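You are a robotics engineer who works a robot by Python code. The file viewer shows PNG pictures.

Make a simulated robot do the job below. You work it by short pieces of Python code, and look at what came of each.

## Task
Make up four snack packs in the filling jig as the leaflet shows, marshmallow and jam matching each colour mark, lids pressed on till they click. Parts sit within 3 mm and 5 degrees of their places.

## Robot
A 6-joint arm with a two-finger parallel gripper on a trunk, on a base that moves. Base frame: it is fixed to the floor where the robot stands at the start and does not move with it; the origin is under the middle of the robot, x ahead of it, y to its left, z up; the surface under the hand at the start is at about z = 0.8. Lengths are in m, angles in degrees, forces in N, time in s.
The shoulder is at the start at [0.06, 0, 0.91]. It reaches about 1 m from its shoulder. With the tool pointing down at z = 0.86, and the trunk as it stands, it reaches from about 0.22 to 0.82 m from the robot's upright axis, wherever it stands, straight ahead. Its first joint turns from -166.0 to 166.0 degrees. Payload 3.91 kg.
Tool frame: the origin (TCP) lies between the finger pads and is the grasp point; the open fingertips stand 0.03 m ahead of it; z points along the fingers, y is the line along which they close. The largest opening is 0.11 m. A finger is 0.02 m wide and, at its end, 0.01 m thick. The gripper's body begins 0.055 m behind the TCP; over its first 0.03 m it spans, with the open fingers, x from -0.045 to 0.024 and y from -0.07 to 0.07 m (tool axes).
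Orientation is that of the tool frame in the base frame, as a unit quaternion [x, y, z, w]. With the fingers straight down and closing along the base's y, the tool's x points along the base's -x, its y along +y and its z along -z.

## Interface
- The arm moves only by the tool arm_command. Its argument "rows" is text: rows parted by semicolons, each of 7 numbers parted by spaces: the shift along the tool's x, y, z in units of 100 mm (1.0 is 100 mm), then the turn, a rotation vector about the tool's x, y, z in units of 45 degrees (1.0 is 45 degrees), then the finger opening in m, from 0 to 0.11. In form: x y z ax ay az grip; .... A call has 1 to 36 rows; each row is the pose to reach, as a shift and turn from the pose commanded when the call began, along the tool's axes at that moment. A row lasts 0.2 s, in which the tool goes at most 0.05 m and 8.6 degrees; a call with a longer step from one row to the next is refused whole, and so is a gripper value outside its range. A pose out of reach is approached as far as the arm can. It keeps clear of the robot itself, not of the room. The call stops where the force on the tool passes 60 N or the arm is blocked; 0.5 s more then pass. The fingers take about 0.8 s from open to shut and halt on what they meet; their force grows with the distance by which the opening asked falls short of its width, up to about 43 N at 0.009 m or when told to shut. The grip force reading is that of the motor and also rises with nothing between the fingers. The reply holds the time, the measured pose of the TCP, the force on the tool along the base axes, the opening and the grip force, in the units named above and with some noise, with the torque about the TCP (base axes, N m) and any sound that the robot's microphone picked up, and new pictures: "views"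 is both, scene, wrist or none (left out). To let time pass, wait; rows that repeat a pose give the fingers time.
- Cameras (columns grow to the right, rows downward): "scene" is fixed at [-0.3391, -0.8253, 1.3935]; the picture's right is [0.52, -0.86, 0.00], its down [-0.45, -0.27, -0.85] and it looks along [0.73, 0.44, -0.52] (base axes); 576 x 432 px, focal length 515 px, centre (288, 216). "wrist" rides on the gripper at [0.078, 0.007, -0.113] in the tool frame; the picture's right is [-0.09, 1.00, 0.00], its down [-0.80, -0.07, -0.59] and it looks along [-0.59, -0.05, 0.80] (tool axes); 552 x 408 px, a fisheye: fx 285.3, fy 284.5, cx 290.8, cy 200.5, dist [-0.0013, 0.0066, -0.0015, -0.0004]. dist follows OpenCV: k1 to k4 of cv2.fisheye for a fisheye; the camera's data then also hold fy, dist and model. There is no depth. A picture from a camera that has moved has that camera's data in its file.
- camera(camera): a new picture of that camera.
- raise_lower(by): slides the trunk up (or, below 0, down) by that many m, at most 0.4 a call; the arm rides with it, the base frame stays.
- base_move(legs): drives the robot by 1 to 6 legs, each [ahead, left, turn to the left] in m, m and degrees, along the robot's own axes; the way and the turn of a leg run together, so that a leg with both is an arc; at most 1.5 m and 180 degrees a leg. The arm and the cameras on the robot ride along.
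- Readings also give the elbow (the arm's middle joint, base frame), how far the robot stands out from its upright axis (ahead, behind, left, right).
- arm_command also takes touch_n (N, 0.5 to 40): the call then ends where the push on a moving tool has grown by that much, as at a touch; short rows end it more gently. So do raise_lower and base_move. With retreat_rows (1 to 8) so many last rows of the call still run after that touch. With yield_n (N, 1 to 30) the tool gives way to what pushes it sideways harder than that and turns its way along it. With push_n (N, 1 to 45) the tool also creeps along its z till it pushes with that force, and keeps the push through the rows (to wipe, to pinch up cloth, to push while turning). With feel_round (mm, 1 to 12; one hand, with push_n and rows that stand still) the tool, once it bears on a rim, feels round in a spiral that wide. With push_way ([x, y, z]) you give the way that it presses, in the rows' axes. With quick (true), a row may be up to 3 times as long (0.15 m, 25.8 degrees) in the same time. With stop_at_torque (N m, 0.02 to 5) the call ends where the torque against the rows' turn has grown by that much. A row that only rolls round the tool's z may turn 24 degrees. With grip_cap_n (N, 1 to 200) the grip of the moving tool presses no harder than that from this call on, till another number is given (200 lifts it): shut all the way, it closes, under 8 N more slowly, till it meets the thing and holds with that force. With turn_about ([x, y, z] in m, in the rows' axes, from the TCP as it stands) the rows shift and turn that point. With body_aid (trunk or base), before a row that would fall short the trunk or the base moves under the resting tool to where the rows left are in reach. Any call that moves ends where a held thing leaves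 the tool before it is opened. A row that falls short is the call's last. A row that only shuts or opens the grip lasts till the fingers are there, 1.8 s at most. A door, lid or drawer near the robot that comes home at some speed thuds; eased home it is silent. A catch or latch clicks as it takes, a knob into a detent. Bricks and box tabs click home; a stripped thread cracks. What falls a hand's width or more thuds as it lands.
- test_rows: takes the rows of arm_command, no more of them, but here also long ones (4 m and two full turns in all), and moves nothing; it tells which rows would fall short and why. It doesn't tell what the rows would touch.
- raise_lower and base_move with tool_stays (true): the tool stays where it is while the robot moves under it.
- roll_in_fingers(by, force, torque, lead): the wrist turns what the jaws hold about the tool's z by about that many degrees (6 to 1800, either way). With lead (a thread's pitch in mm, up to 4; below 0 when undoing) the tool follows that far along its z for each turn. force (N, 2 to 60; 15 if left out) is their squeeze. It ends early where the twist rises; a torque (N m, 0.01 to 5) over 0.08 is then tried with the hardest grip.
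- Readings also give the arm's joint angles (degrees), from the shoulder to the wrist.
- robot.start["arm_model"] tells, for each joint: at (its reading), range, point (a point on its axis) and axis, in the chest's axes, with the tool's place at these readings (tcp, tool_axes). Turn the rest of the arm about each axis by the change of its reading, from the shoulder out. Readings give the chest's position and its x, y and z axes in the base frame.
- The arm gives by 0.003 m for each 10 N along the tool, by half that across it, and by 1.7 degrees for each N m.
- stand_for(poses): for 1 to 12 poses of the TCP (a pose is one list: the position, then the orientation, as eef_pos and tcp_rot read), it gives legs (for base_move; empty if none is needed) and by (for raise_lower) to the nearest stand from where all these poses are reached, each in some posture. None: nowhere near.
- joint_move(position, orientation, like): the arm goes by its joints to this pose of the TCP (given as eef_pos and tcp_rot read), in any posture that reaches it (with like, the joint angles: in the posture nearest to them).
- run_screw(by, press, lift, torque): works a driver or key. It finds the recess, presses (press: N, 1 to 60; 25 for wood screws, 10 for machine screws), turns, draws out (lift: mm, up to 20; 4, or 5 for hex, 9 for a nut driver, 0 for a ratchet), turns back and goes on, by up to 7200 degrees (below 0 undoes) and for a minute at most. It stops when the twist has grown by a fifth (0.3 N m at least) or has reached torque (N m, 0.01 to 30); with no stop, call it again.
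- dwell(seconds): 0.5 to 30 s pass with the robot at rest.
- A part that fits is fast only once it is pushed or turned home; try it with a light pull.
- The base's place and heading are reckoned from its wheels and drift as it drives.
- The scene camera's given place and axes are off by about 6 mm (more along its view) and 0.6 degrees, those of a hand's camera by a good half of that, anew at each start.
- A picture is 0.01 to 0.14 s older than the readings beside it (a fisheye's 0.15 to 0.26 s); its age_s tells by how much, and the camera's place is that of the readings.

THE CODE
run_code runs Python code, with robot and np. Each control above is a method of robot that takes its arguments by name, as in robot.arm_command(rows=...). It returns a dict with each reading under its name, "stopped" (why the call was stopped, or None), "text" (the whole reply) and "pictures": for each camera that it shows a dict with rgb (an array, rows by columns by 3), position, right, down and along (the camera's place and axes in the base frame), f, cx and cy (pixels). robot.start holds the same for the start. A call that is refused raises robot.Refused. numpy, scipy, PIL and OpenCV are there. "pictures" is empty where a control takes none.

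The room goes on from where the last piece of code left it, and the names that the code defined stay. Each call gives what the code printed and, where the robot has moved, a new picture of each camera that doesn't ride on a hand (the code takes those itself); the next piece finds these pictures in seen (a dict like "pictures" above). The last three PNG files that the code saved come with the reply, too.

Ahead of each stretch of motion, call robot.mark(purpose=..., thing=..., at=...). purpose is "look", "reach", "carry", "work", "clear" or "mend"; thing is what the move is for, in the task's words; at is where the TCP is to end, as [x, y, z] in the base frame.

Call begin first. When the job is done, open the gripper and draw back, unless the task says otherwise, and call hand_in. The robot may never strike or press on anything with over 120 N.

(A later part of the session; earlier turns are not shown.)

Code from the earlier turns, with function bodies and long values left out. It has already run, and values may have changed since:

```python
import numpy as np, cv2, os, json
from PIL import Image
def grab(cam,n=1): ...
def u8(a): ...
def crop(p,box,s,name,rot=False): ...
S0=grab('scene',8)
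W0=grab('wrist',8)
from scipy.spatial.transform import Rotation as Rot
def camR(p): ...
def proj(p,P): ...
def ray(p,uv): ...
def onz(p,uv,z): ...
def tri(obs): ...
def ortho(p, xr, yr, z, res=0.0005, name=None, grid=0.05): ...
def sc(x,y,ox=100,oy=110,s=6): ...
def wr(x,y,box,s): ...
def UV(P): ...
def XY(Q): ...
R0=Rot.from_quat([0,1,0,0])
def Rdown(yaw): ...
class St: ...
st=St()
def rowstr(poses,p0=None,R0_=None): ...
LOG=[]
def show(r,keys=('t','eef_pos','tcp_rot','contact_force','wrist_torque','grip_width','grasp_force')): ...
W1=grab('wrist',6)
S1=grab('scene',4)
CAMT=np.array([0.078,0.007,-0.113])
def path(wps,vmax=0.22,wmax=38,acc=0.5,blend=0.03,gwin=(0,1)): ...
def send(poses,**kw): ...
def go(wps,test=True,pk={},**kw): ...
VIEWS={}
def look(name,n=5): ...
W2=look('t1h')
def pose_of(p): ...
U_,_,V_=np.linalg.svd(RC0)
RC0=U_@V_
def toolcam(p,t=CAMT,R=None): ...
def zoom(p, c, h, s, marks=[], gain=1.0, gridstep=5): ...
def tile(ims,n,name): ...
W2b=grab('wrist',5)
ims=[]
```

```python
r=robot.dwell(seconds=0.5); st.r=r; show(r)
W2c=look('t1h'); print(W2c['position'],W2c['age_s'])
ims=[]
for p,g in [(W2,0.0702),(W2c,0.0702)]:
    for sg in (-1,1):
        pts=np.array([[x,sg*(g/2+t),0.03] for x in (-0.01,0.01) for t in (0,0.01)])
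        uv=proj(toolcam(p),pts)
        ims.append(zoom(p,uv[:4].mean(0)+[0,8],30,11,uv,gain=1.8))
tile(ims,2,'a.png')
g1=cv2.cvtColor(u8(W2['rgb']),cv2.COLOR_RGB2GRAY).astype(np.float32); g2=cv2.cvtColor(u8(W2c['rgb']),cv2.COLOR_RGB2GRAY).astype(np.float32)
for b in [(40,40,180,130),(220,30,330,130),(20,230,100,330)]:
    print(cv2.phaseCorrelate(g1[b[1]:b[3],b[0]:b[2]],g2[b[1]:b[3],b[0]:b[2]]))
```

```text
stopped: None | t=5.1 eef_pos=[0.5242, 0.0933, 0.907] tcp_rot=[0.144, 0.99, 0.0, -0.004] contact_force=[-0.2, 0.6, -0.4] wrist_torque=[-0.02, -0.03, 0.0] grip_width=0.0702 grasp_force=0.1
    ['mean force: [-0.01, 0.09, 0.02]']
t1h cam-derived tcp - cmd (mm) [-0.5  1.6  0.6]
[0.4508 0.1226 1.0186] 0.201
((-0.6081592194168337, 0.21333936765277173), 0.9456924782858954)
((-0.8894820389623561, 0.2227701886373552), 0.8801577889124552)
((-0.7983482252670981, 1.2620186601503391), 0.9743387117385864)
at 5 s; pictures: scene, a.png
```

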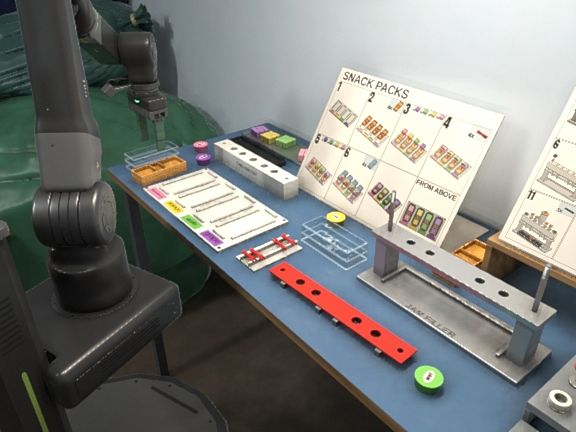

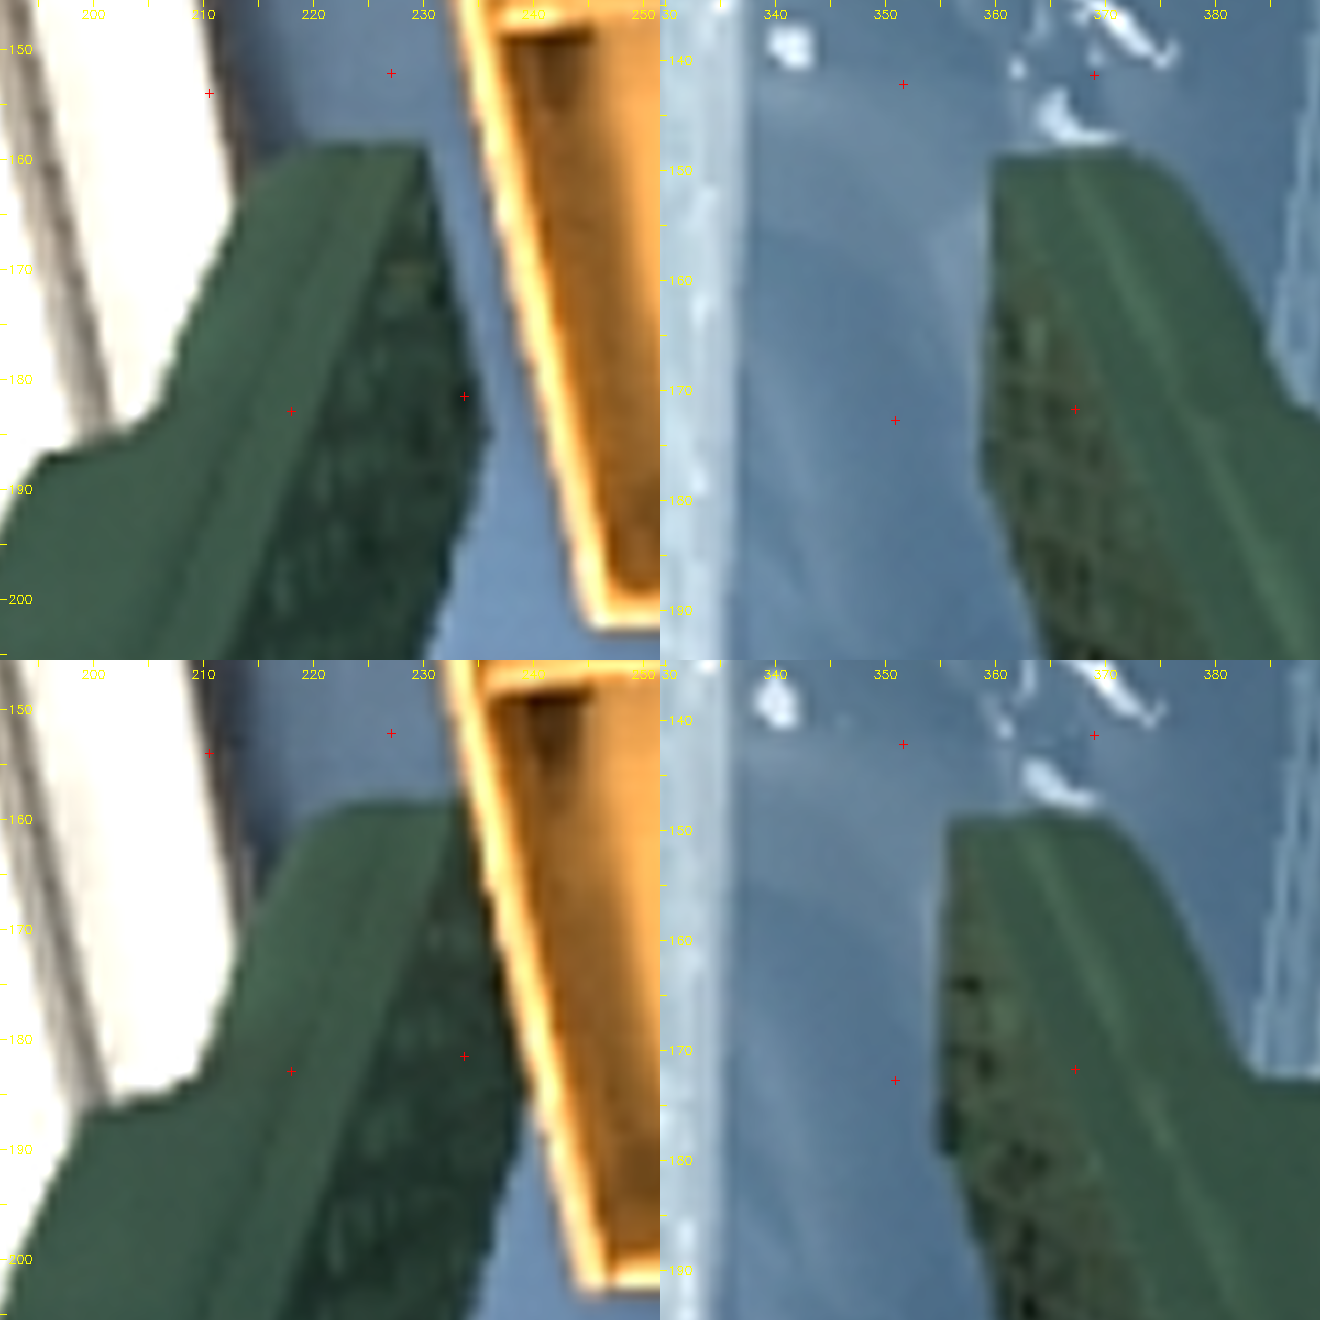

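```python
from scipy.optimize import least_squares
from scipy.sparse import lil_matrix
VIEWS={'w0':W0,'w1':W1,'t1h':W2c}
S0['name']='scene'
def wcrop(x,y,s=2.6): return np.array([552-x/s-.5,408-y/s-.5])
# first guesses
LM={}; OBS={}
def addlm(name,P,ref,half=0.008,z_group=None,normal=(0,0,1),grad=False):
    LM[name]=dict(P=np.array(P,float),ref=ref,half=half,grp=z_group,n=np.array(normal,float),grad=grad)
    OBS[(name,ref)]=proj(CAL[ref],P)
CAL={k:v for k,v in VIEWS.items()}; CAL['scene']=S0
print(tri([(W0,np.array([948/2,109/2])-.5),(W2c,wcrop(947,918))]))
print(tri([(W0,np.array([367/2,198/2])-.5),(W1,wcrop(847,1037)),(W2c,wcrop(1378,497))]))
print(tri([(W0,np.array([845/2,325/2])-.5),(W1,wcrop(196,806))]))
print(tri([(W0,np.array([484/2,375/2])-.5),(W1,wcrop(679,785)),(W2c,wcrop(1238,330))]))
ims=[ortho(p,(0.3,0.78),(-0.45,0.25),0.79,0.001) for p in (W0,W1,W2c,S0)]
tile(ims,2,'a.png')
```

```text
(array([0.4396, 0.043 , 0.8045]), [array([-0.3,  1.1]), array([-0.6, -1.8])])
(array([ 0.4806, -0.3204,  0.7974]), [array([-0.2,  0.4]), array([-0.1, -0.9]), array([0.4, 0.1])])
(array([ 0.5987, -0.0091,  0.7956]), [array([0.4, 0.5]), array([-0.4, -0.6])])
(array([ 0.5944, -0.2596,  0.8347]), [array([-0.5,  0.4]), array([ 0.2, -1. ]), array([0.5, 0.3])])
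at 5 s; pictures: a.png
```

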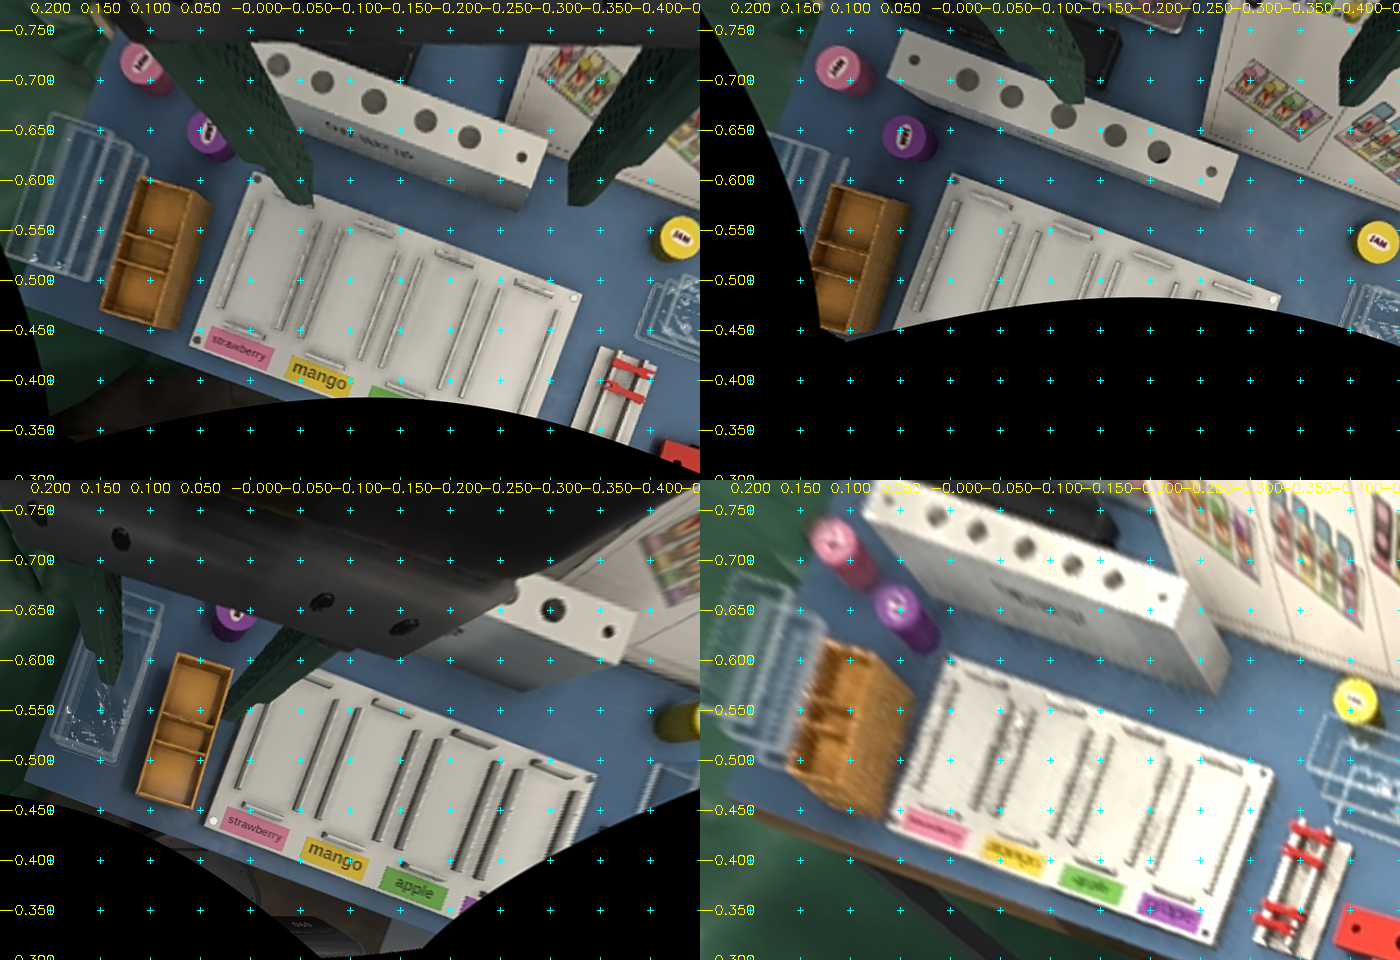

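```python
def patch(p,P,half,res,n=np.array([0,0,1.])):
    e1=np.cross([0,1,0],n); e1/=np.linalg.norm(e1); e2=np.cross(n,e1)
    k=int(round(half/res)); a=np.arange(-k,k+1)*res
    G=P+a[:,None,None]*e1+a[None,:,None]*e2
    uv=proj(p,G).astype(np.float32); H,W=p['rgb'].shape[:2]
    ok=(uv[...,0]>0)&(uv[...,0]<W-1)&(uv[...,1]>0)&(uv[...,1]<H-1)
    return cv2.remap(p['rgb'].astype(np.float32),uv[...,0],uv[...,1],cv2.INTER_CUBIC),ok,e1,e2
def match(name,view,search=0.012,res=0.0004,thr=0.7):
    L=LM[name]; pr=CAL[L['ref']]; d=ray(pr,OBS[(name,L['ref'])]); Pr=pr['position']+d*(((L['P']-pr['position'])@L['n'])/(d@L['n']))
    T,ok,e1,e2=patch(pr,Pr,L['half'],res,L['n']); I,ok2,_,_=patch(CAL[view],L['P'],L['half']+search,res,L['n'])
    def prep(a):
        a=cv2.GaussianBlur(a,(0,0),0.0006/res if view!='scene' else 0.0012/res)
        if L['grad']:
            g=a.mean(2); return np.hypot(cv2.Sobel(g,cv2.CV_32F,1,0),cv2.Sobel(g,cv2.CV_32F,0,1))
        return a
    c=cv2.matchTemplate(prep(I),prep(T),cv2.TM_CCOEFF_NORMED); i,j=np.unravel_index(np.argmax(c),c.shape)
    if c[i,j]<thr or i in(0,c.shape[0]-1) or j in (0,c.shape[1]-1): return None
    k=T.shape[0]
    if ok2[i:i+k,j:j+k].mean()<0.98: return None
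    di=0.5*(c[i-1,j]-c[i+1,j])/(c[i-1,j]-2*c[i,j]+c[i+1,j]); dj=0.5*(c[i,j-1]-c[i,j+1])/(c[i,j-1]-2*c[i,j]+c[i,j+1])
    P=L['P']+(i+di-(c.shape[0]-1)/2)*res*e1+(j+dj-(c.shape[1]-1)/2)*res*e2
    return proj(CAL[view],P),float(c[i,j])
def lm_px(name,ref,uv,z,**kw): addlm(name,onz(CAL[ref],np.array(uv,float),z),ref,**kw)
LM={};OBS={}
zj=0.801
lm_px('straw','t1h',wcrop(1053,882),zj,half=0.016,z_group='jig')
lm_px('strawL','t1h',wcrop(968,893),zj,half=0.010,z_group='jig')
lm_px('strawR','t1h',wcrop(1138,868),zj,half=0.010,z_group='jig')
lm_px('mango','t1h',wcrop(1240,835),zj,half=0.016,z_group='jig')
lm_px('mangoL','t1h',wcrop(1182,850),zj,half=0.010,z_group='jig')
lm_px('apple','t1h',wcrop(1368,795),zj,half=0.016,z_group='jig')
lm_px('cNL','t1h',wcrop(927,946),zj,half=0.005,z_group='jig')
lm_px('cFL','w0',(849/2,334/2),zj,half=0.006,z_group='jig')
lm_px('cFR','w0',(357/2,207/2),zj,half=0.006,z_group='jig')
lm_px('sFR','w0',(367/2-.5,198/2-.5),zj,half=0.007,grad=True)
lm_px('sFL','w0',(845/2-.5,325/2-.5),zj,half=0.007,grad=True)
lm_px('sNL','t1h',wcrop(947,918),zj,half=0.007,grad=True)
for i,(x,y) in enumerate([(182,616),(245,642),(305,666),(387,696),(479,727),(566,754),(679,785)]): lm_px('h%d'%i,'w1',wcrop(x,y),0.838,half=0.012 if 0<i<6 else 0.007,z_group='blk')
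lm_px('jamY','w1',wcrop(1037,872),0.814,half=0.013,z_group='jam'); lm_px('jamP','w1',wcrop(143,735),0.814,half=0.013,z_group='jam'); lm_px('jamK','w1',wcrop(93,633),0.814,half=0.013,z_group='jam')
for nm,(x,y) in dict(tNL=(678,948),tNR=(872,917),tFL=(644,545),tFR=(795,535),tD1=(748,686),tD2=(752,764)).items(): lm_px(nm,'t1h',wcrop(x,y),0.822,half=0.006,z_group='trayL')
MAN={}
def matchall(views,search=0.012,thr=0.7,names=None):
    for nm in (names or LM):
        s=''
        for v in views:
            if v==LM[nm]['ref'] or (nm,v) in MAN: continue
            m=match(nm,v,search,thr=thr)
            if m is None: OBS.pop((nm,v),None)
            else: OBS[(nm,v)]=m[0]; s+=' %s:%.2f'%(v,m[1])
        print(nm,s,end=' |')
    print()
FING=[(0.1098,-1,1,(203.5,161.3)),(0.1098,-1,-1,(210,186)),(0.1098,1,1,(387.7,147.3)),(0.1098,1,-1,(385.3,174)),
      (0.0702,-1,1,(234,158.2)),(0.0702,-1,-1,(239.6,184)),(0.0702,1,1,(355.7,149.1)),(0.0702,1,-1,(354.3,177))]
def applycal(p,m,dv):
    # m: mount change (tool axes: shift, rotvec); dv: change of the tool pose (base axes)
    Rt=camR(p)@RC0.T; tcp=p['position']-Rt@CAMT
    Rt=Rot.from_rotvec(dv[3:]).as_matrix()@Rt; tcp=tcp+dv[:3]
    Rc=Rt@Rot.from_rotvec(m[3:]).as_matrix()@RC0
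    q=dict(p); q['position']=tcp+Rt@(CAMT+m[:3]); q['right'],q['down'],q['along']=Rc.T; q['tcp']=tcp; q['Rt']=Rt; return q
def scal(p,m):
    q=dict(p); q['position']=p['position']+m[:3]; q['right'],q['down'],q['along']=(Rot.from_rotvec(m[3:]).as_matrix()@camR(p)).T; return q
MOUNT=np.zeros(6); SCN=np.zeros(6); DV={}; FP=np.array([0.009,0.03]); ZG={}; ZPRI={}
def BA(verbose=True,fsig=0.0007):
    global MOUNT,SCN,FP
    cnt={}
    for (n,v) in OBS: cnt[n]=cnt.get(n,0)+1
    names=[n for n in LM if cnt.get(n,0)>=2]; views=[v for v in VIEWS if any((n,v) in OBS for n in names)]
    grps=sorted({LM[n]['grp'] for n in names if LM[n]['grp']})
    x0=np.r_[MOUNT,SCN,FP,np.concatenate([DV.get(v,np.zeros(6)) for v in views]),np.concatenate([LM[n]['P'] for n in names]),[np.mean([LM[n]['P'][2] for n in names if LM[n]['grp']==g]) for g in grps]]
    o1=14;o2=o1+6*len(views);o3=o2+3*len(names)
    idx={v:[i for i,n in enumerate(names) if (n,v) in OBS] for v in views+['scene']}
    uvs={v:np.array([OBS[(names[i],v)] for i in idx[v]]).reshape(-1,2) for v in idx}
    gi=[(i,grps.index(LM[n]['grp'])) for i,n in enumerate(names) if LM[n]['grp']]
    d=np.radians
    def rob(e,c=1.5): return e/np.sqrt(np.sqrt(1+(np.sum(e**2,-1,keepdims=True))/c**2))
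    def f(x,rep=False):
        m=x[:6]; P=x[o2:o3].reshape(-1,3); out=[m[:3]/0.003,m[3:]/d(0.4),x[6:9]/0.007,x[9:12]/d(0.6),[(x[12]-0.0095)/0.001,(x[13]-0.03)/fsig]]
        for k,v in enumerate(views):
            dv=x[o1+6*k:o1+6*k+6]; s=np.array([.003,.003,.0008,d(.12),d(.12),d(.3)]) if v=='w0' else (np.array([.002,.002,.001,d(.2),d(.2),d(.2)]) if v=='w1' else np.array([.0008]*3+[d(.15)]*3))
            e=proj(applycal(VIEWS[v],m,dv),P[idx[v]])-uvs[v]
            if rep: print(v,'rms %.2f'%np.sqrt((e**2).mean()),'dv',np.round(dv[:3]*1e3,1),np.round(np.degrees(dv[3:]),2),[(names[i],np.round(q,1).tolist()) for i,q in zip(idx[v],e) if np.hypot(*q)>1])
            out+=[dv/s,rob(e/0.35).ravel()]
        e=proj(scal(S0,x[6:12]),P[idx['scene']])-uvs['scene']; out.append(rob(e/0.4).ravel())
        if rep: print('scene rms %.2f'%np.sqrt((e**2).mean()),[(names[i],np.round(q,1).tolist()) for i,q in zip(idx['scene'],e) if np.hypot(*q)>1])
        tc=toolcam(W0,CAMT+m[:3],Rot.from_rotvec(m[3:]).as_matrix()@RC0)
        e=proj(tc,np.array([[sx*x[12],sy*g/2,x[13]] for g,sy,sx,_ in FING]))-np.array([q[3] for q in FING]); out.append(e.ravel()/0.7)
        if rep: print('finger',np.round(e,1).tolist())
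        out.append([(P[i,2]-x[o3+j])/0.0003 for i,j in gi])
        out.append([(x[o3+grps.index(g)]-z)/s for g,(z,s) in ZPRI.items() if g in grps])
        return np.concatenate(out)
    sol=least_squares(f,x0,x_scale=0.001,method='lm'); x=sol.x
    if verbose: f(x,True)
    MOUNT,SCN,FP=x[:6],x[6:12],x[12:14]
    for k,v in enumerate(views): DV[v]=x[o1+6*k:o1+6*k+6]
    for v in VIEWS: CAL[v]=applycal(VIEWS[v],MOUNT,DV.get(v,np.zeros(6)))
    CAL['scene']=scal(S0,SCN)
    for i,n in enumerate(names): LM[n]['P']=x[o2+3*i:o2+3*i+3]
    for j,g in enumerate(grps): ZG[g]=x[o3+j]
    sd=np.sqrt(np.diag(np.linalg.inv(sol.jac.T@sol.jac)))
    print('mount mm',np.round(MOUNT[:3]*1e3,1),'+-',np.round(sd[:3]*1e3,1),'deg',np.round(np.degrees(MOUNT[3:]),2),'+-',np.round(np.degrees(sd[3:6]),2),'scene',np.round(SCN[:3]*1e3,1),np.round(np.degrees(SCN[3:]),2),'FP',FP)
    print({g:(round(ZG[g],4),round(sd[o3+j],4)) for j,g in enumerate(grps)})
matchall(['w0','w1','t1h','scene'],0.016); BA()
matchall(['w0','w1','t1h','scene'],0.004); BA()
```

```text
straw  w0:0.95 scene:0.84 |strawL  w0:0.72 |strawR  w0:0.98 scene:0.95 |mango  w0:0.96 scene:0.85 |mangoL  w0:0.98 scene:0.93 |apple  scene:0.82 |cNL  w0:0.96 |cFL  w1:0.98 scene:0.87 |cFR  w1:0.99 t1h:0.90 scene:0.97 |sFR  w1:0.83 |sFL  w1:0.83 |sNL  w0:0.72 |h0  |h1  w0:0.87 scene:0.95 |h2  w0:0.99 scene:0.93 |h3  w0:0.81 scene:0.76 |h4  w0:0.99 scene:0.95 |h5  w0:0.97 t1h:0.96 scene:0.89 |h6  w0:0.99 t1h:0.97 scene:0.97 |jamY  w0:0.98 t1h:0.81 scene:0.84 |jamP  w0:0.76 |jamK  w0:0.75 |tNL  w0:0.87 |tNR  |tFL  w0:0.73 w1:0.84 scene:0.77 |tFR  |tD1  w0:0.85 w1:0.85 |tD2  scene:0.73 |
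w0 rms 0.95 dv [ 0.6 -1.7 -0.1] [-0.01 -0.01 -0.04] [('strawL', [2.2, 1.3]), ('tD1', [4.6, -3.6])]
w1 rms 2.01 dv [-0.6 -0.6 -0. ] [-0.07  0.03 -0.01] [('tD1', [-2.2, 10.8])]
t1h rms 1.05 dv [0.  0.2 0.1] [ 0.03 -0.04  0.03] [('cFR', [2.7, 5.3])]
scene rms 1.43 [('tD2', [-7.6, 2.5])]
finger [[-0.7, -0.1], [-0.1, 0.5], [0.3, 0.4], [0.1, 0.3], [0.4, -0.3], [0.4, 0.0], [-0.4, -0.0], [0.0, -0.9]]
mount mm [ 4.9 -2.  -2.7] +- [0.7 0.5 0.9] deg [ 0.33  0.01 -0.09] +- [0.14 0.23 0.16] scene [ 3.4  0.4 -3.4] [ 0.3  -0.07 -0.33] FP [0.0092 0.0301]
{'blk': (np.float64(0.8397), np.float64(0.0015)), 'jam': (np.float64(0.8131), np.float64(0.0017)), 'jig': (np.float64(0.8027), np.float64(0.0015)), 'trayL': (np.float64(0.8233), np.float64(0.0016))}
straw  w0:0.95 scene:0.86 |strawL  w0:0.71 |strawR  w0:0.98 scene:0.95 |mango  w0:0.96 scene:0.85 |mangoL  w0:0.98 scene:0.92 |apple  scene:0.83 |cNL  w0:0.95 scene:0.92 |cFL  w1:0.99 scene:0.87 |cFR  w1:0.99 t1h:0.82 scene:0.97 |sFR  w1:0.84 |sFL  w1:0.83 |sNL  w0:0.74 |h0  |h1  w0:0.87 scene:0.95 |h2  w0:0.99 scene:0.94 |h3  w0:0.81 scene:0.76 |h4  w0:0.99 scene:0.95 |h5  w0:0.98 t1h:0.96 scene:0.89 |h6  w0:0.99 t1h:0.97 scene:0.97 |jamY  w0:0.98 t1h:0.81 scene:0.83 |jamP  w0:0.76 |jamK  w0:0.76 |tNL  w0:0.87 scene:0.70 |tNR  |tFL  w0:0.73 w1:0.85 scene:0.77 |tFR  |tD1  scene:0.90 |tD2  scene:0.72 |
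w0 rms 0.41 dv [ 0.9 -1.8  0. ] [-0.    0.01 -0.03] [('strawL', [2.3, 1.4])]
w1 rms 0.10 dv [-0.5 -0.7 -0.1] [-0.05 -0.    0.05] []
t1h rms 0.09 dv [-0.   0.2  0.1] [ 0.   -0.03 -0.  ] []
scene rms 0.34 [('cFL', [-1.0, -0.2]), ('tD1', [1.1, -0.3])]
finger [[-0.7, -0.1], [-0.1, 0.5], [0.3, 0.4], [0.1, 0.3], [0.4, -0.3], [0.4, 0.0], [-0.4, -0.0], [0.0, -0.9]]
mount mm [ 4.7 -2.  -2.8] +- [0.6 0.5 0.9] deg [ 0.33  0.07 -0.09] +- [0.13 0.22 0.16] scene [ 3.2  1.1 -3.9] [ 0.35 -0.06 -0.39] FP [0.0092 0.0301]
{'blk': (np.float64(0.8398), np.float64(0.0015)), 'jam': (np.float64(0.8132), np.float64(0.0017)), 'jig': (np.float64(0.8028), np.float64(0.0015)), 'trayL': (np.float64(0.8234), np.float64(0.0015))}
at 5 s; pictures: none, as the robot has not moved
```

```python
def ax(yaw):
    a=np.radians(yaw); return np.array([np.cos(a),np.sin(a),0]),np.array([-np.sin(a),np.cos(a),0])
def orthoR(p,c,yaw,ha,hb,res=0.00015,gain=1.0,rects=[],tick=0.005,circ=[],name=None):
    # up = +a (along yaw), left = +b; ticks in mm
    ea,eb=ax(yaw); A=np.arange(ha,-ha-1e-9,-res); B=np.arange(hb,-hb-1e-9,-res)
    P=np.array(c)+A[:,None,None]*ea+B[None,:,None]*eb; uv=proj(p,P).astype(np.float32)
    im=u8(cv2.remap(p['rgb'].astype(np.float32),uv[...,0],uv[...,1],cv2.INTER_CUBIC)*gain).copy()
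    px=lambda a,b:(int(round((hb-b)/res)),int(round((ha-a)/res)))
    for k in range(-int(ha/tick),int(ha/tick)+1):
        x,y=px(k*tick,hb); cv2.line(im,(0,y),(7,y),(255,255,0),1)
        if k%2==0: cv2.putText(im,'%d'%round(k*tick*1e3),(9,y+4),0,0.4,(255,255,0),1)
    for k in range(-int(hb/tick),int(hb/tick)+1):
        x,y=px(ha,k*tick); cv2.line(im,(x,0),(x,7),(255,255,0),1)
        if k%2==0: cv2.putText(im,'%d'%round(k*tick*1e3),(x-10,20),0,0.4,(255,255,0),1)
    for (a0,a1,b0,b1) in rects: cv2.rectangle(im,px(a0,b0),px(a1,b1),(0,255,255),1)
    for (a0,b0,r) in circ: cv2.circle(im,px(a0,b0),int(round(r/res)),(0,255,255),1)
    cv2.drawMarker(im,px(0,0),(255,0,0),cv2.MARKER_CROSS,11,1)
    if name: Image.fromarray(im).save(name)
    return im
for n in ('tNL','tFL','cNL','cFL','cFR','sNL','sFL','sFR'): print(n,LM[n]['P'])
d=LM['cFR']['P']-LM['cFL']['P']; print(np.degrees(np.arctan2(d[1],d[0]))+90,np.linalg.norm(d))
d=LM['cFL']['P']-LM['cNL']['P']; print(np.degrees(np.arctan2(d[1],d[0])),np.linalg.norm(d))
c=[0.518,0.066,0.8234]
tile([orthoR(CAL[v],c,-17,0.075,0.04,gain=1.2) for v in ('t1h','w0','w1')],3,'a.png')
JC=(LM['cNL']['P']+LM['cFR']['P'])/2; print(JC)
tile([orthoR(CAL[v],JC,-20.5,0.1,0.19,res=0.00027,tick=0.01) for v in ('t1h','w0')],1,'b.png')
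```

```text
tNL [0.4595 0.1154 0.8234]
tFL [0.5812 0.0792 0.8234]
cNL [0.4305 0.0489 0.8028]
cFL [ 0.5982 -0.0131  0.8028]
cFR [ 0.4811 -0.3325  0.8028]
sNL [0.4353 0.0395 0.803 ]
sFL [ 0.5895 -0.0187  0.8035]
sFR [ 0.4755 -0.3247  0.8031]
-20.1433933485022 0.3401623100585581
-20.30142550795219 0.17876370218764437
[ 0.4558 -0.1418  0.8028]
at 5 s; pictures: a.png, b.png
```

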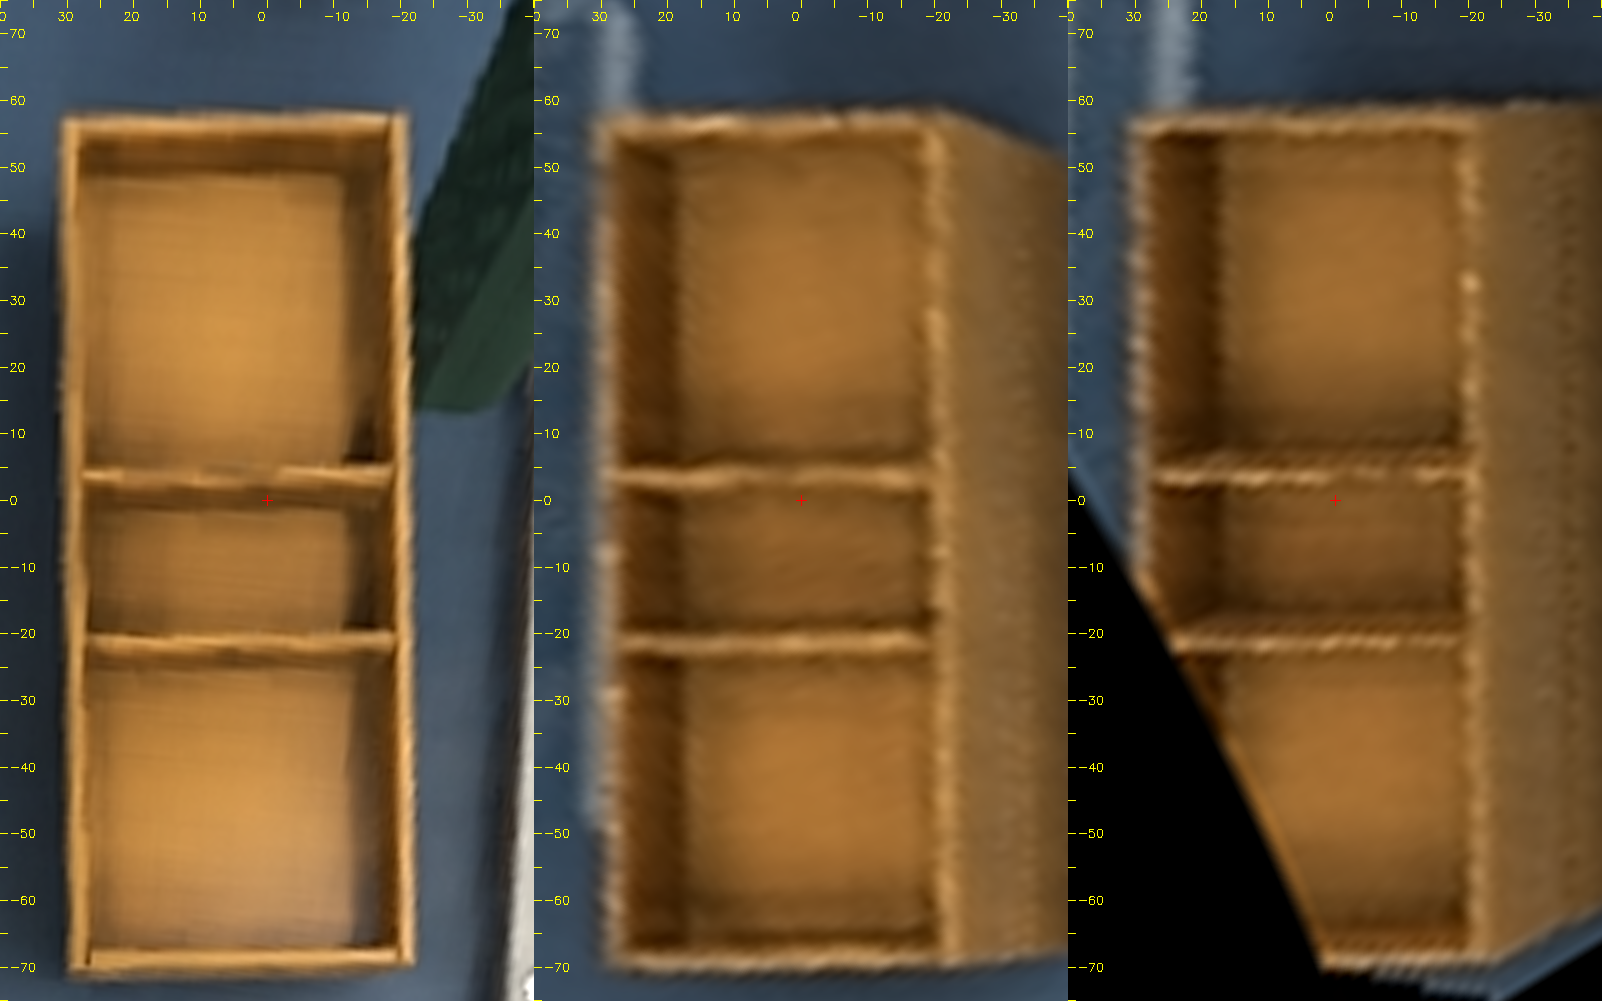

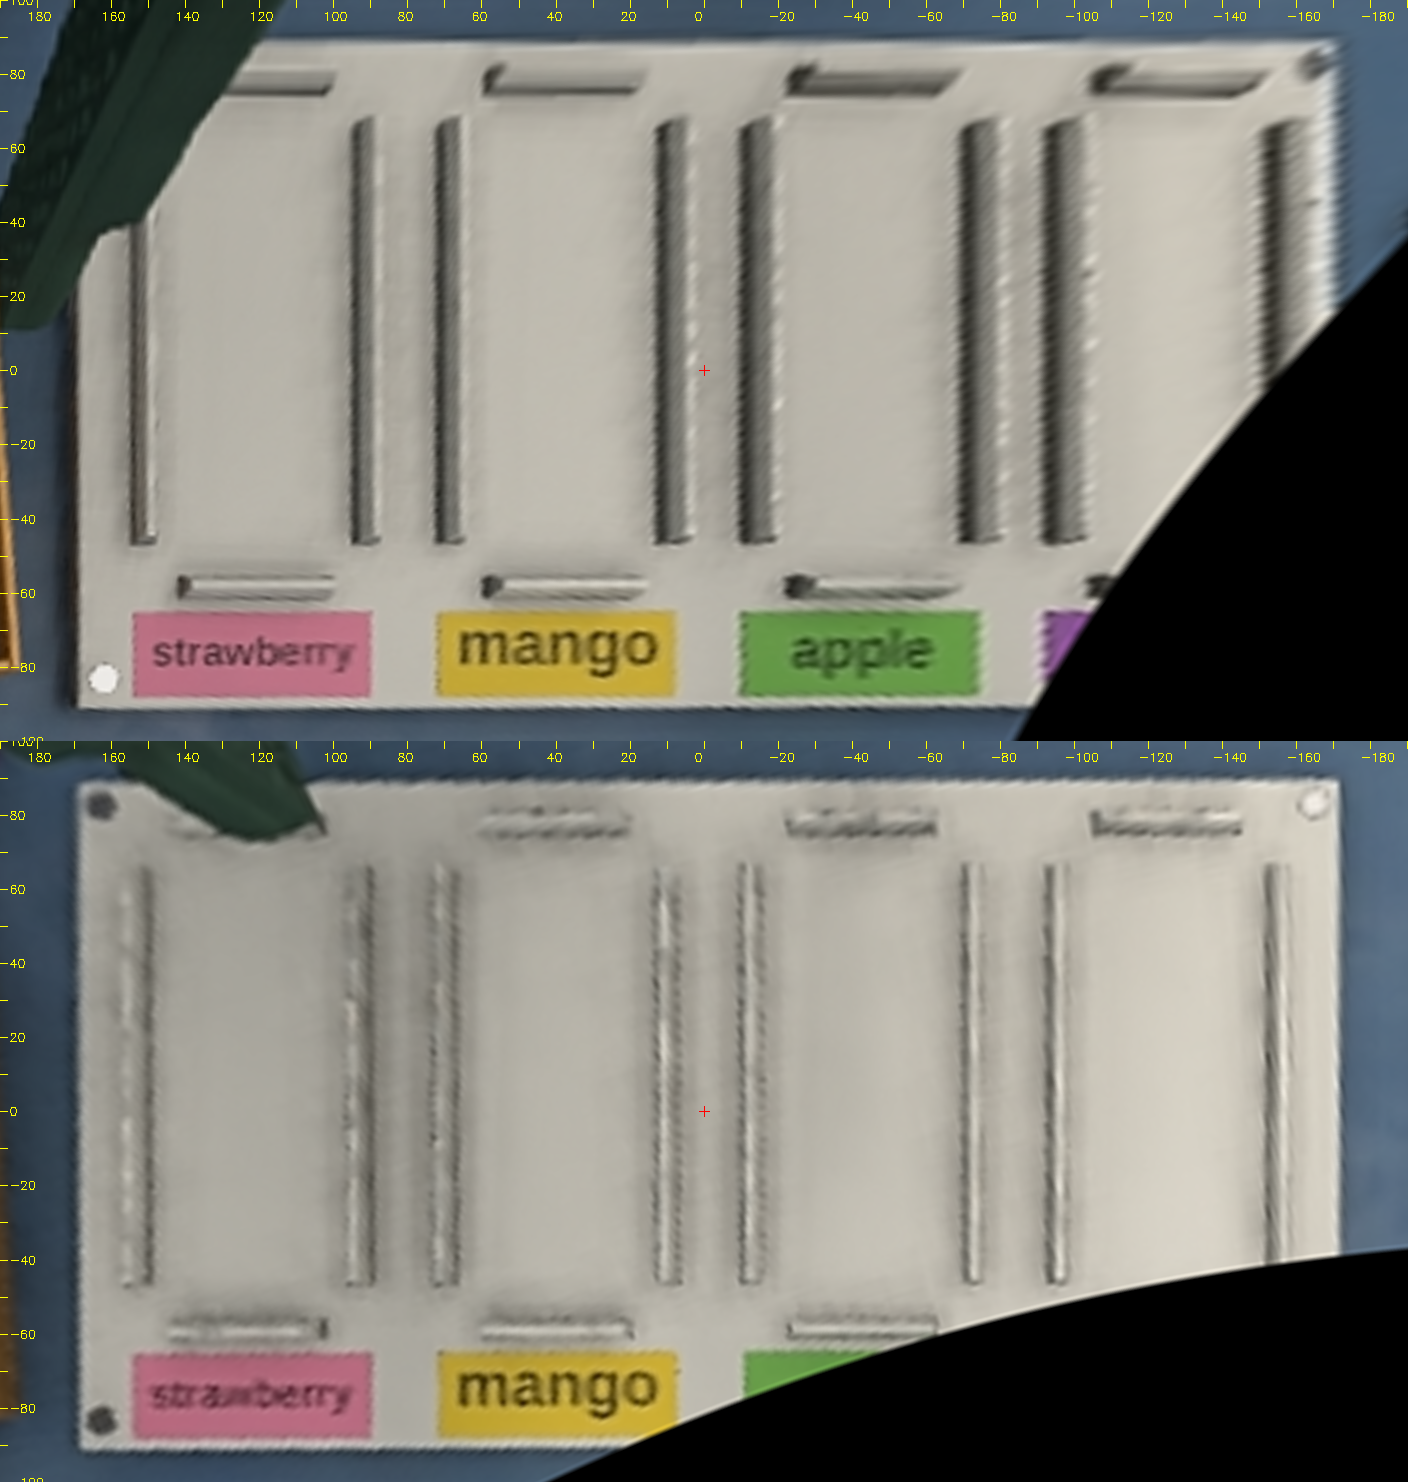

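```python
ea,eb=ax(-17); T1=np.array([0.518,0.066,0.8234])-0.006*ea+0.0042*eb; T1yaw=-16.55; print(T1)
v=CAL['t1h']; print(v['tcp']-v['cmd_p'], (Rot.from_matrix(v['Rt'])*v['cmd_R'].inv()).as_rotvec(degrees=True))
ims=[]
for z in (0.80,0.836):
    for vv in ('t1h','w0'):
        ims.append(orthoR(CAL[vv],[T1[0]+0.075*eb[0]+0.03*ea[0],T1[1]+0.075*eb[1]+0.03*ea[1],z],-17,0.09,0.05,res=0.00025,gain=1.5))
tile(ims,4,'a.png')
```

```text
[0.5135 0.0718 0.8234]
[-0.0011  0.0017  0.0003] [-0.0035  0.2732 -0.0634]
at 5 s; pictures: a.png
```

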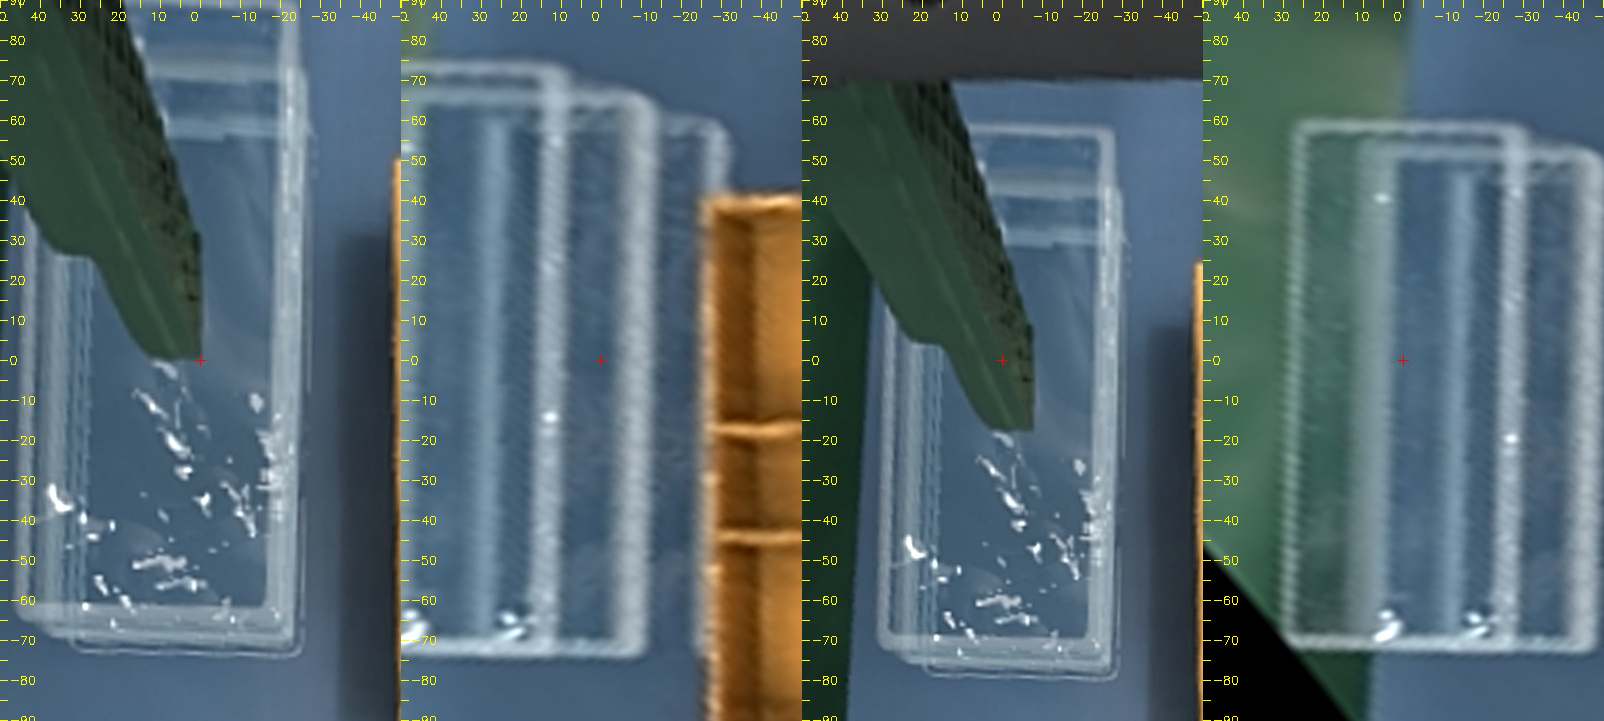

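```python
def TC(p=W0): return toolcam(p,CAMT+MOUNT[:3],Rot.from_rotvec(MOUNT[3:]).as_matrix()@RC0)
def onplane(p,uv,P0,n):
    d=ray(p,np.array(uv,float)); return p['position']+d*(((np.array(P0)-p['position'])@n)/(d@n))
for uv in [(209,183),(198.5,186.5),(222,158.6),(382,172),(390,172.5)]:
    print(uv,[onplane(TC(),uv,[x,0,0],np.array([1.,0,0])) for x in (0.0092,0.006)])
def cmd_for(view,P,R):
    v=CAL[view]; off=v['tcp']-v['cmd_p']; E=Rot.from_matrix(v['Rt'])*v['cmd_R'].inv()
    return np.array(P)-off, E.inv()*R
def hold(g,n=1): return [(st.p.copy(),st.R,g)]*n
def descend(P,R,g,dz=0.02,vmax=0.12,**kw):
    return go([(P+[0,0,dz],R,g),(P,R,g)],pk=dict(vmax=vmax,acc=0.3,blend=0.012),**kw)
Pg,Rg=cmd_for('t1h',[T1[0],T1[1],0.8234-0.0055+0.03],Rdown(T1yaw))
robot.mark(purpose='reach',thing='tray (top of the left stack)',at=Pg.tolist())
ps=path([(Pg+[0,0,0.022],Rg,0.061),(Pg,Rg,0.061)],vmax=0.1,acc=0.25,blend=0.012)
ps=[(p,R,0.061) for p,R,g in ps]
send(ps)
V=look('t1g'); crop(V,(0,0,552,408),2.6,'a.png',True)
```

```text
(209, 183) [array([ 0.0092, -0.0443,  0.0044]), array([ 0.006 , -0.0464,  0.0096])]
(198.5, 186.5) [array([ 0.0092, -0.0495,  0.0019]), array([ 0.006 , -0.0518,  0.007 ])]
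(222, 158.6) [array([ 0.0092, -0.0429,  0.0308]), array([ 0.006 , -0.0449,  0.0372])]
(382, 172) [array([0.0092, 0.0438, 0.0033]), array([0.006 , 0.0455, 0.0085])]
(390, 172.5) [array([0.0092, 0.0478, 0.0024]), array([0.006 , 0.0497, 0.0076])]
stopped: None | t=7.2 eef_pos=[0.5135, 0.0714, 0.8474] tcp_rot=[0.144, 0.99, 0.0, 0.003] contact_force=[0.0, 1.0, 0.1] wrist_torque=[0.0, 0.0, 0.01] grip_width=0.0613 grasp_force=0.2
    ["joints allow a turn about the tool's z of: [120.0, -220.0]"]
    cmd [0.5146 0.07   0.8476] meas-cmd mm [-1.1  1.4 -0.2] rot err [-0.05 -0.07 -0.07]
t1g cam-derived tcp - cmd (mm) [-1.2  1.1  1.3]
at 7 s; pictures: scene, a.png
```

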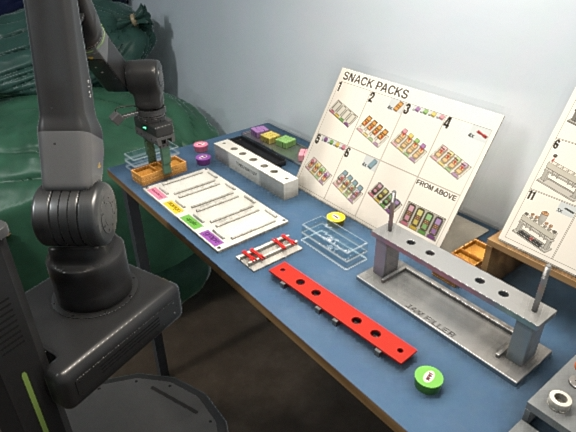

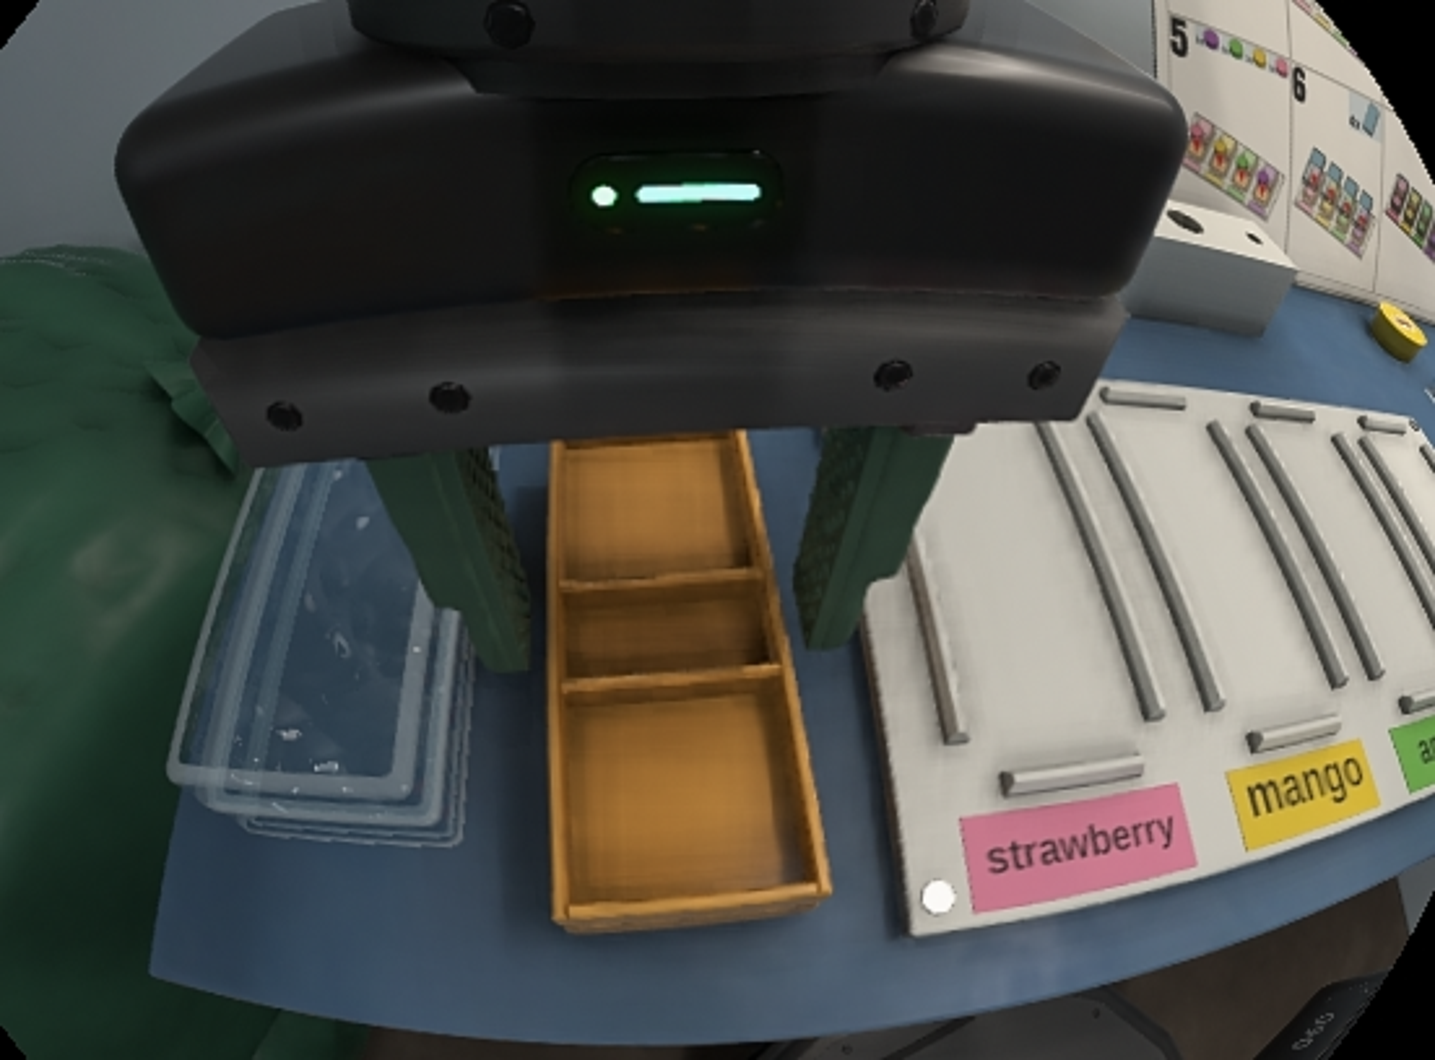

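```python
def newview(name,search=0.004,thr=0.8,verbose=False,names=None):
    CAL[name]=applycal(VIEWS[name],MOUNT,np.zeros(6)); matchall([name],search,thr,names); BA(verbose)
    v=CAL[name]; n=[k for k in LM if (k,name) in OBS]
    e=np.array([proj(v,LM[k]['P'])-OBS[(k,name)] for k in n])
    print(name,'n',len(n),'rms',np.sqrt((e**2).mean()) if len(n) else None,'tcp',v['tcp'],'off mm',np.round((v['tcp']-v['cmd_p'])*1e3,1),'rot',np.round((Rot.from_matrix(v['Rt'])*v['cmd_R'].inv()).as_rotvec(degrees=True),2))
    return v
OBS.pop(('strawL','w0'),None); MAN[('strawL','w0')]=1
v=newview('t1g',verbose=True)
tile([orthoR(CAL[k],[T1[0],T1[1],ZG['trayL']],T1yaw,0.075,0.045,gain=1.2,rects=[(64e-3,-64e-3,26e-3,-26e-3)]) for k in ('t1h','t1g')],2,'a.png')
```

```text
straw  t1g:0.99 |strawL  t1g:0.99 |strawR  t1g:0.99 |mango  t1g:0.98 |mangoL  t1g:0.99 |apple  |cNL  t1g:0.99 |cFL  |cFR  t1g:0.81 |sFR  |sFL  |sNL  t1g:0.92 |h0  |h1  |h2  |h3  |h4  |h5  t1g:0.85 |h6  t1g:0.97 |jamY  |jamP  |jamK  |tNL  t1g:0.98 |tNR  |tFL  |tFR  |tD1  t1g:0.84 |tD2  |
w0 rms 0.12 dv [ 0.7 -2.1  0.1] [ 0.    0.02 -0.  ] []
w1 rms 0.10 dv [-0.8 -0.7 -0.1] [-0.04  0.    0.07] []
t1h rms 0.35 dv [-0.3 -0.4  0.3] [-0.02 -0.    0.01] [('tD1', [-1.9, -0.3])]
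t1g rms 0.10 dv [ 0.4  0.6 -0.4] [-0.   -0.03 -0.02] []
scene rms 0.35 [('cFL', [-1.0, -0.3]), ('tD1', [1.3, -0.0])]
finger [[-0.7, -0.1], [-0.1, 0.5], [0.3, 0.4], [0.1, 0.4], [0.4, -0.3], [0.4, 0.0], [-0.4, 0.0], [0.0, -0.9]]
mount mm [ 4.7 -1.9 -2.8] +- [0.6 0.5 0.9] deg [ 0.35  0.1  -0.09] +- [0.12 0.2  0.15] scene [ 4.6  1.9 -3.6] [ 0.33 -0.04 -0.37] FP [0.0092 0.0301]
{'blk': (np.float64(0.8404), np.float64(0.0013)), 'jam': (np.float64(0.814), np.float64(0.0015)), 'jig': (np.float64(0.8036), np.float64(0.0013)), 'trayL': (np.float64(0.8238), np.float64(0.0014))}
t1g n 12 rms 0.10350113170561459 tcp [0.5137 0.0713 0.8486] off mm [-0.9  1.3  1. ] rot [-0.13 -0.04 -0.18]
at 7 s; pictures: a.png
```

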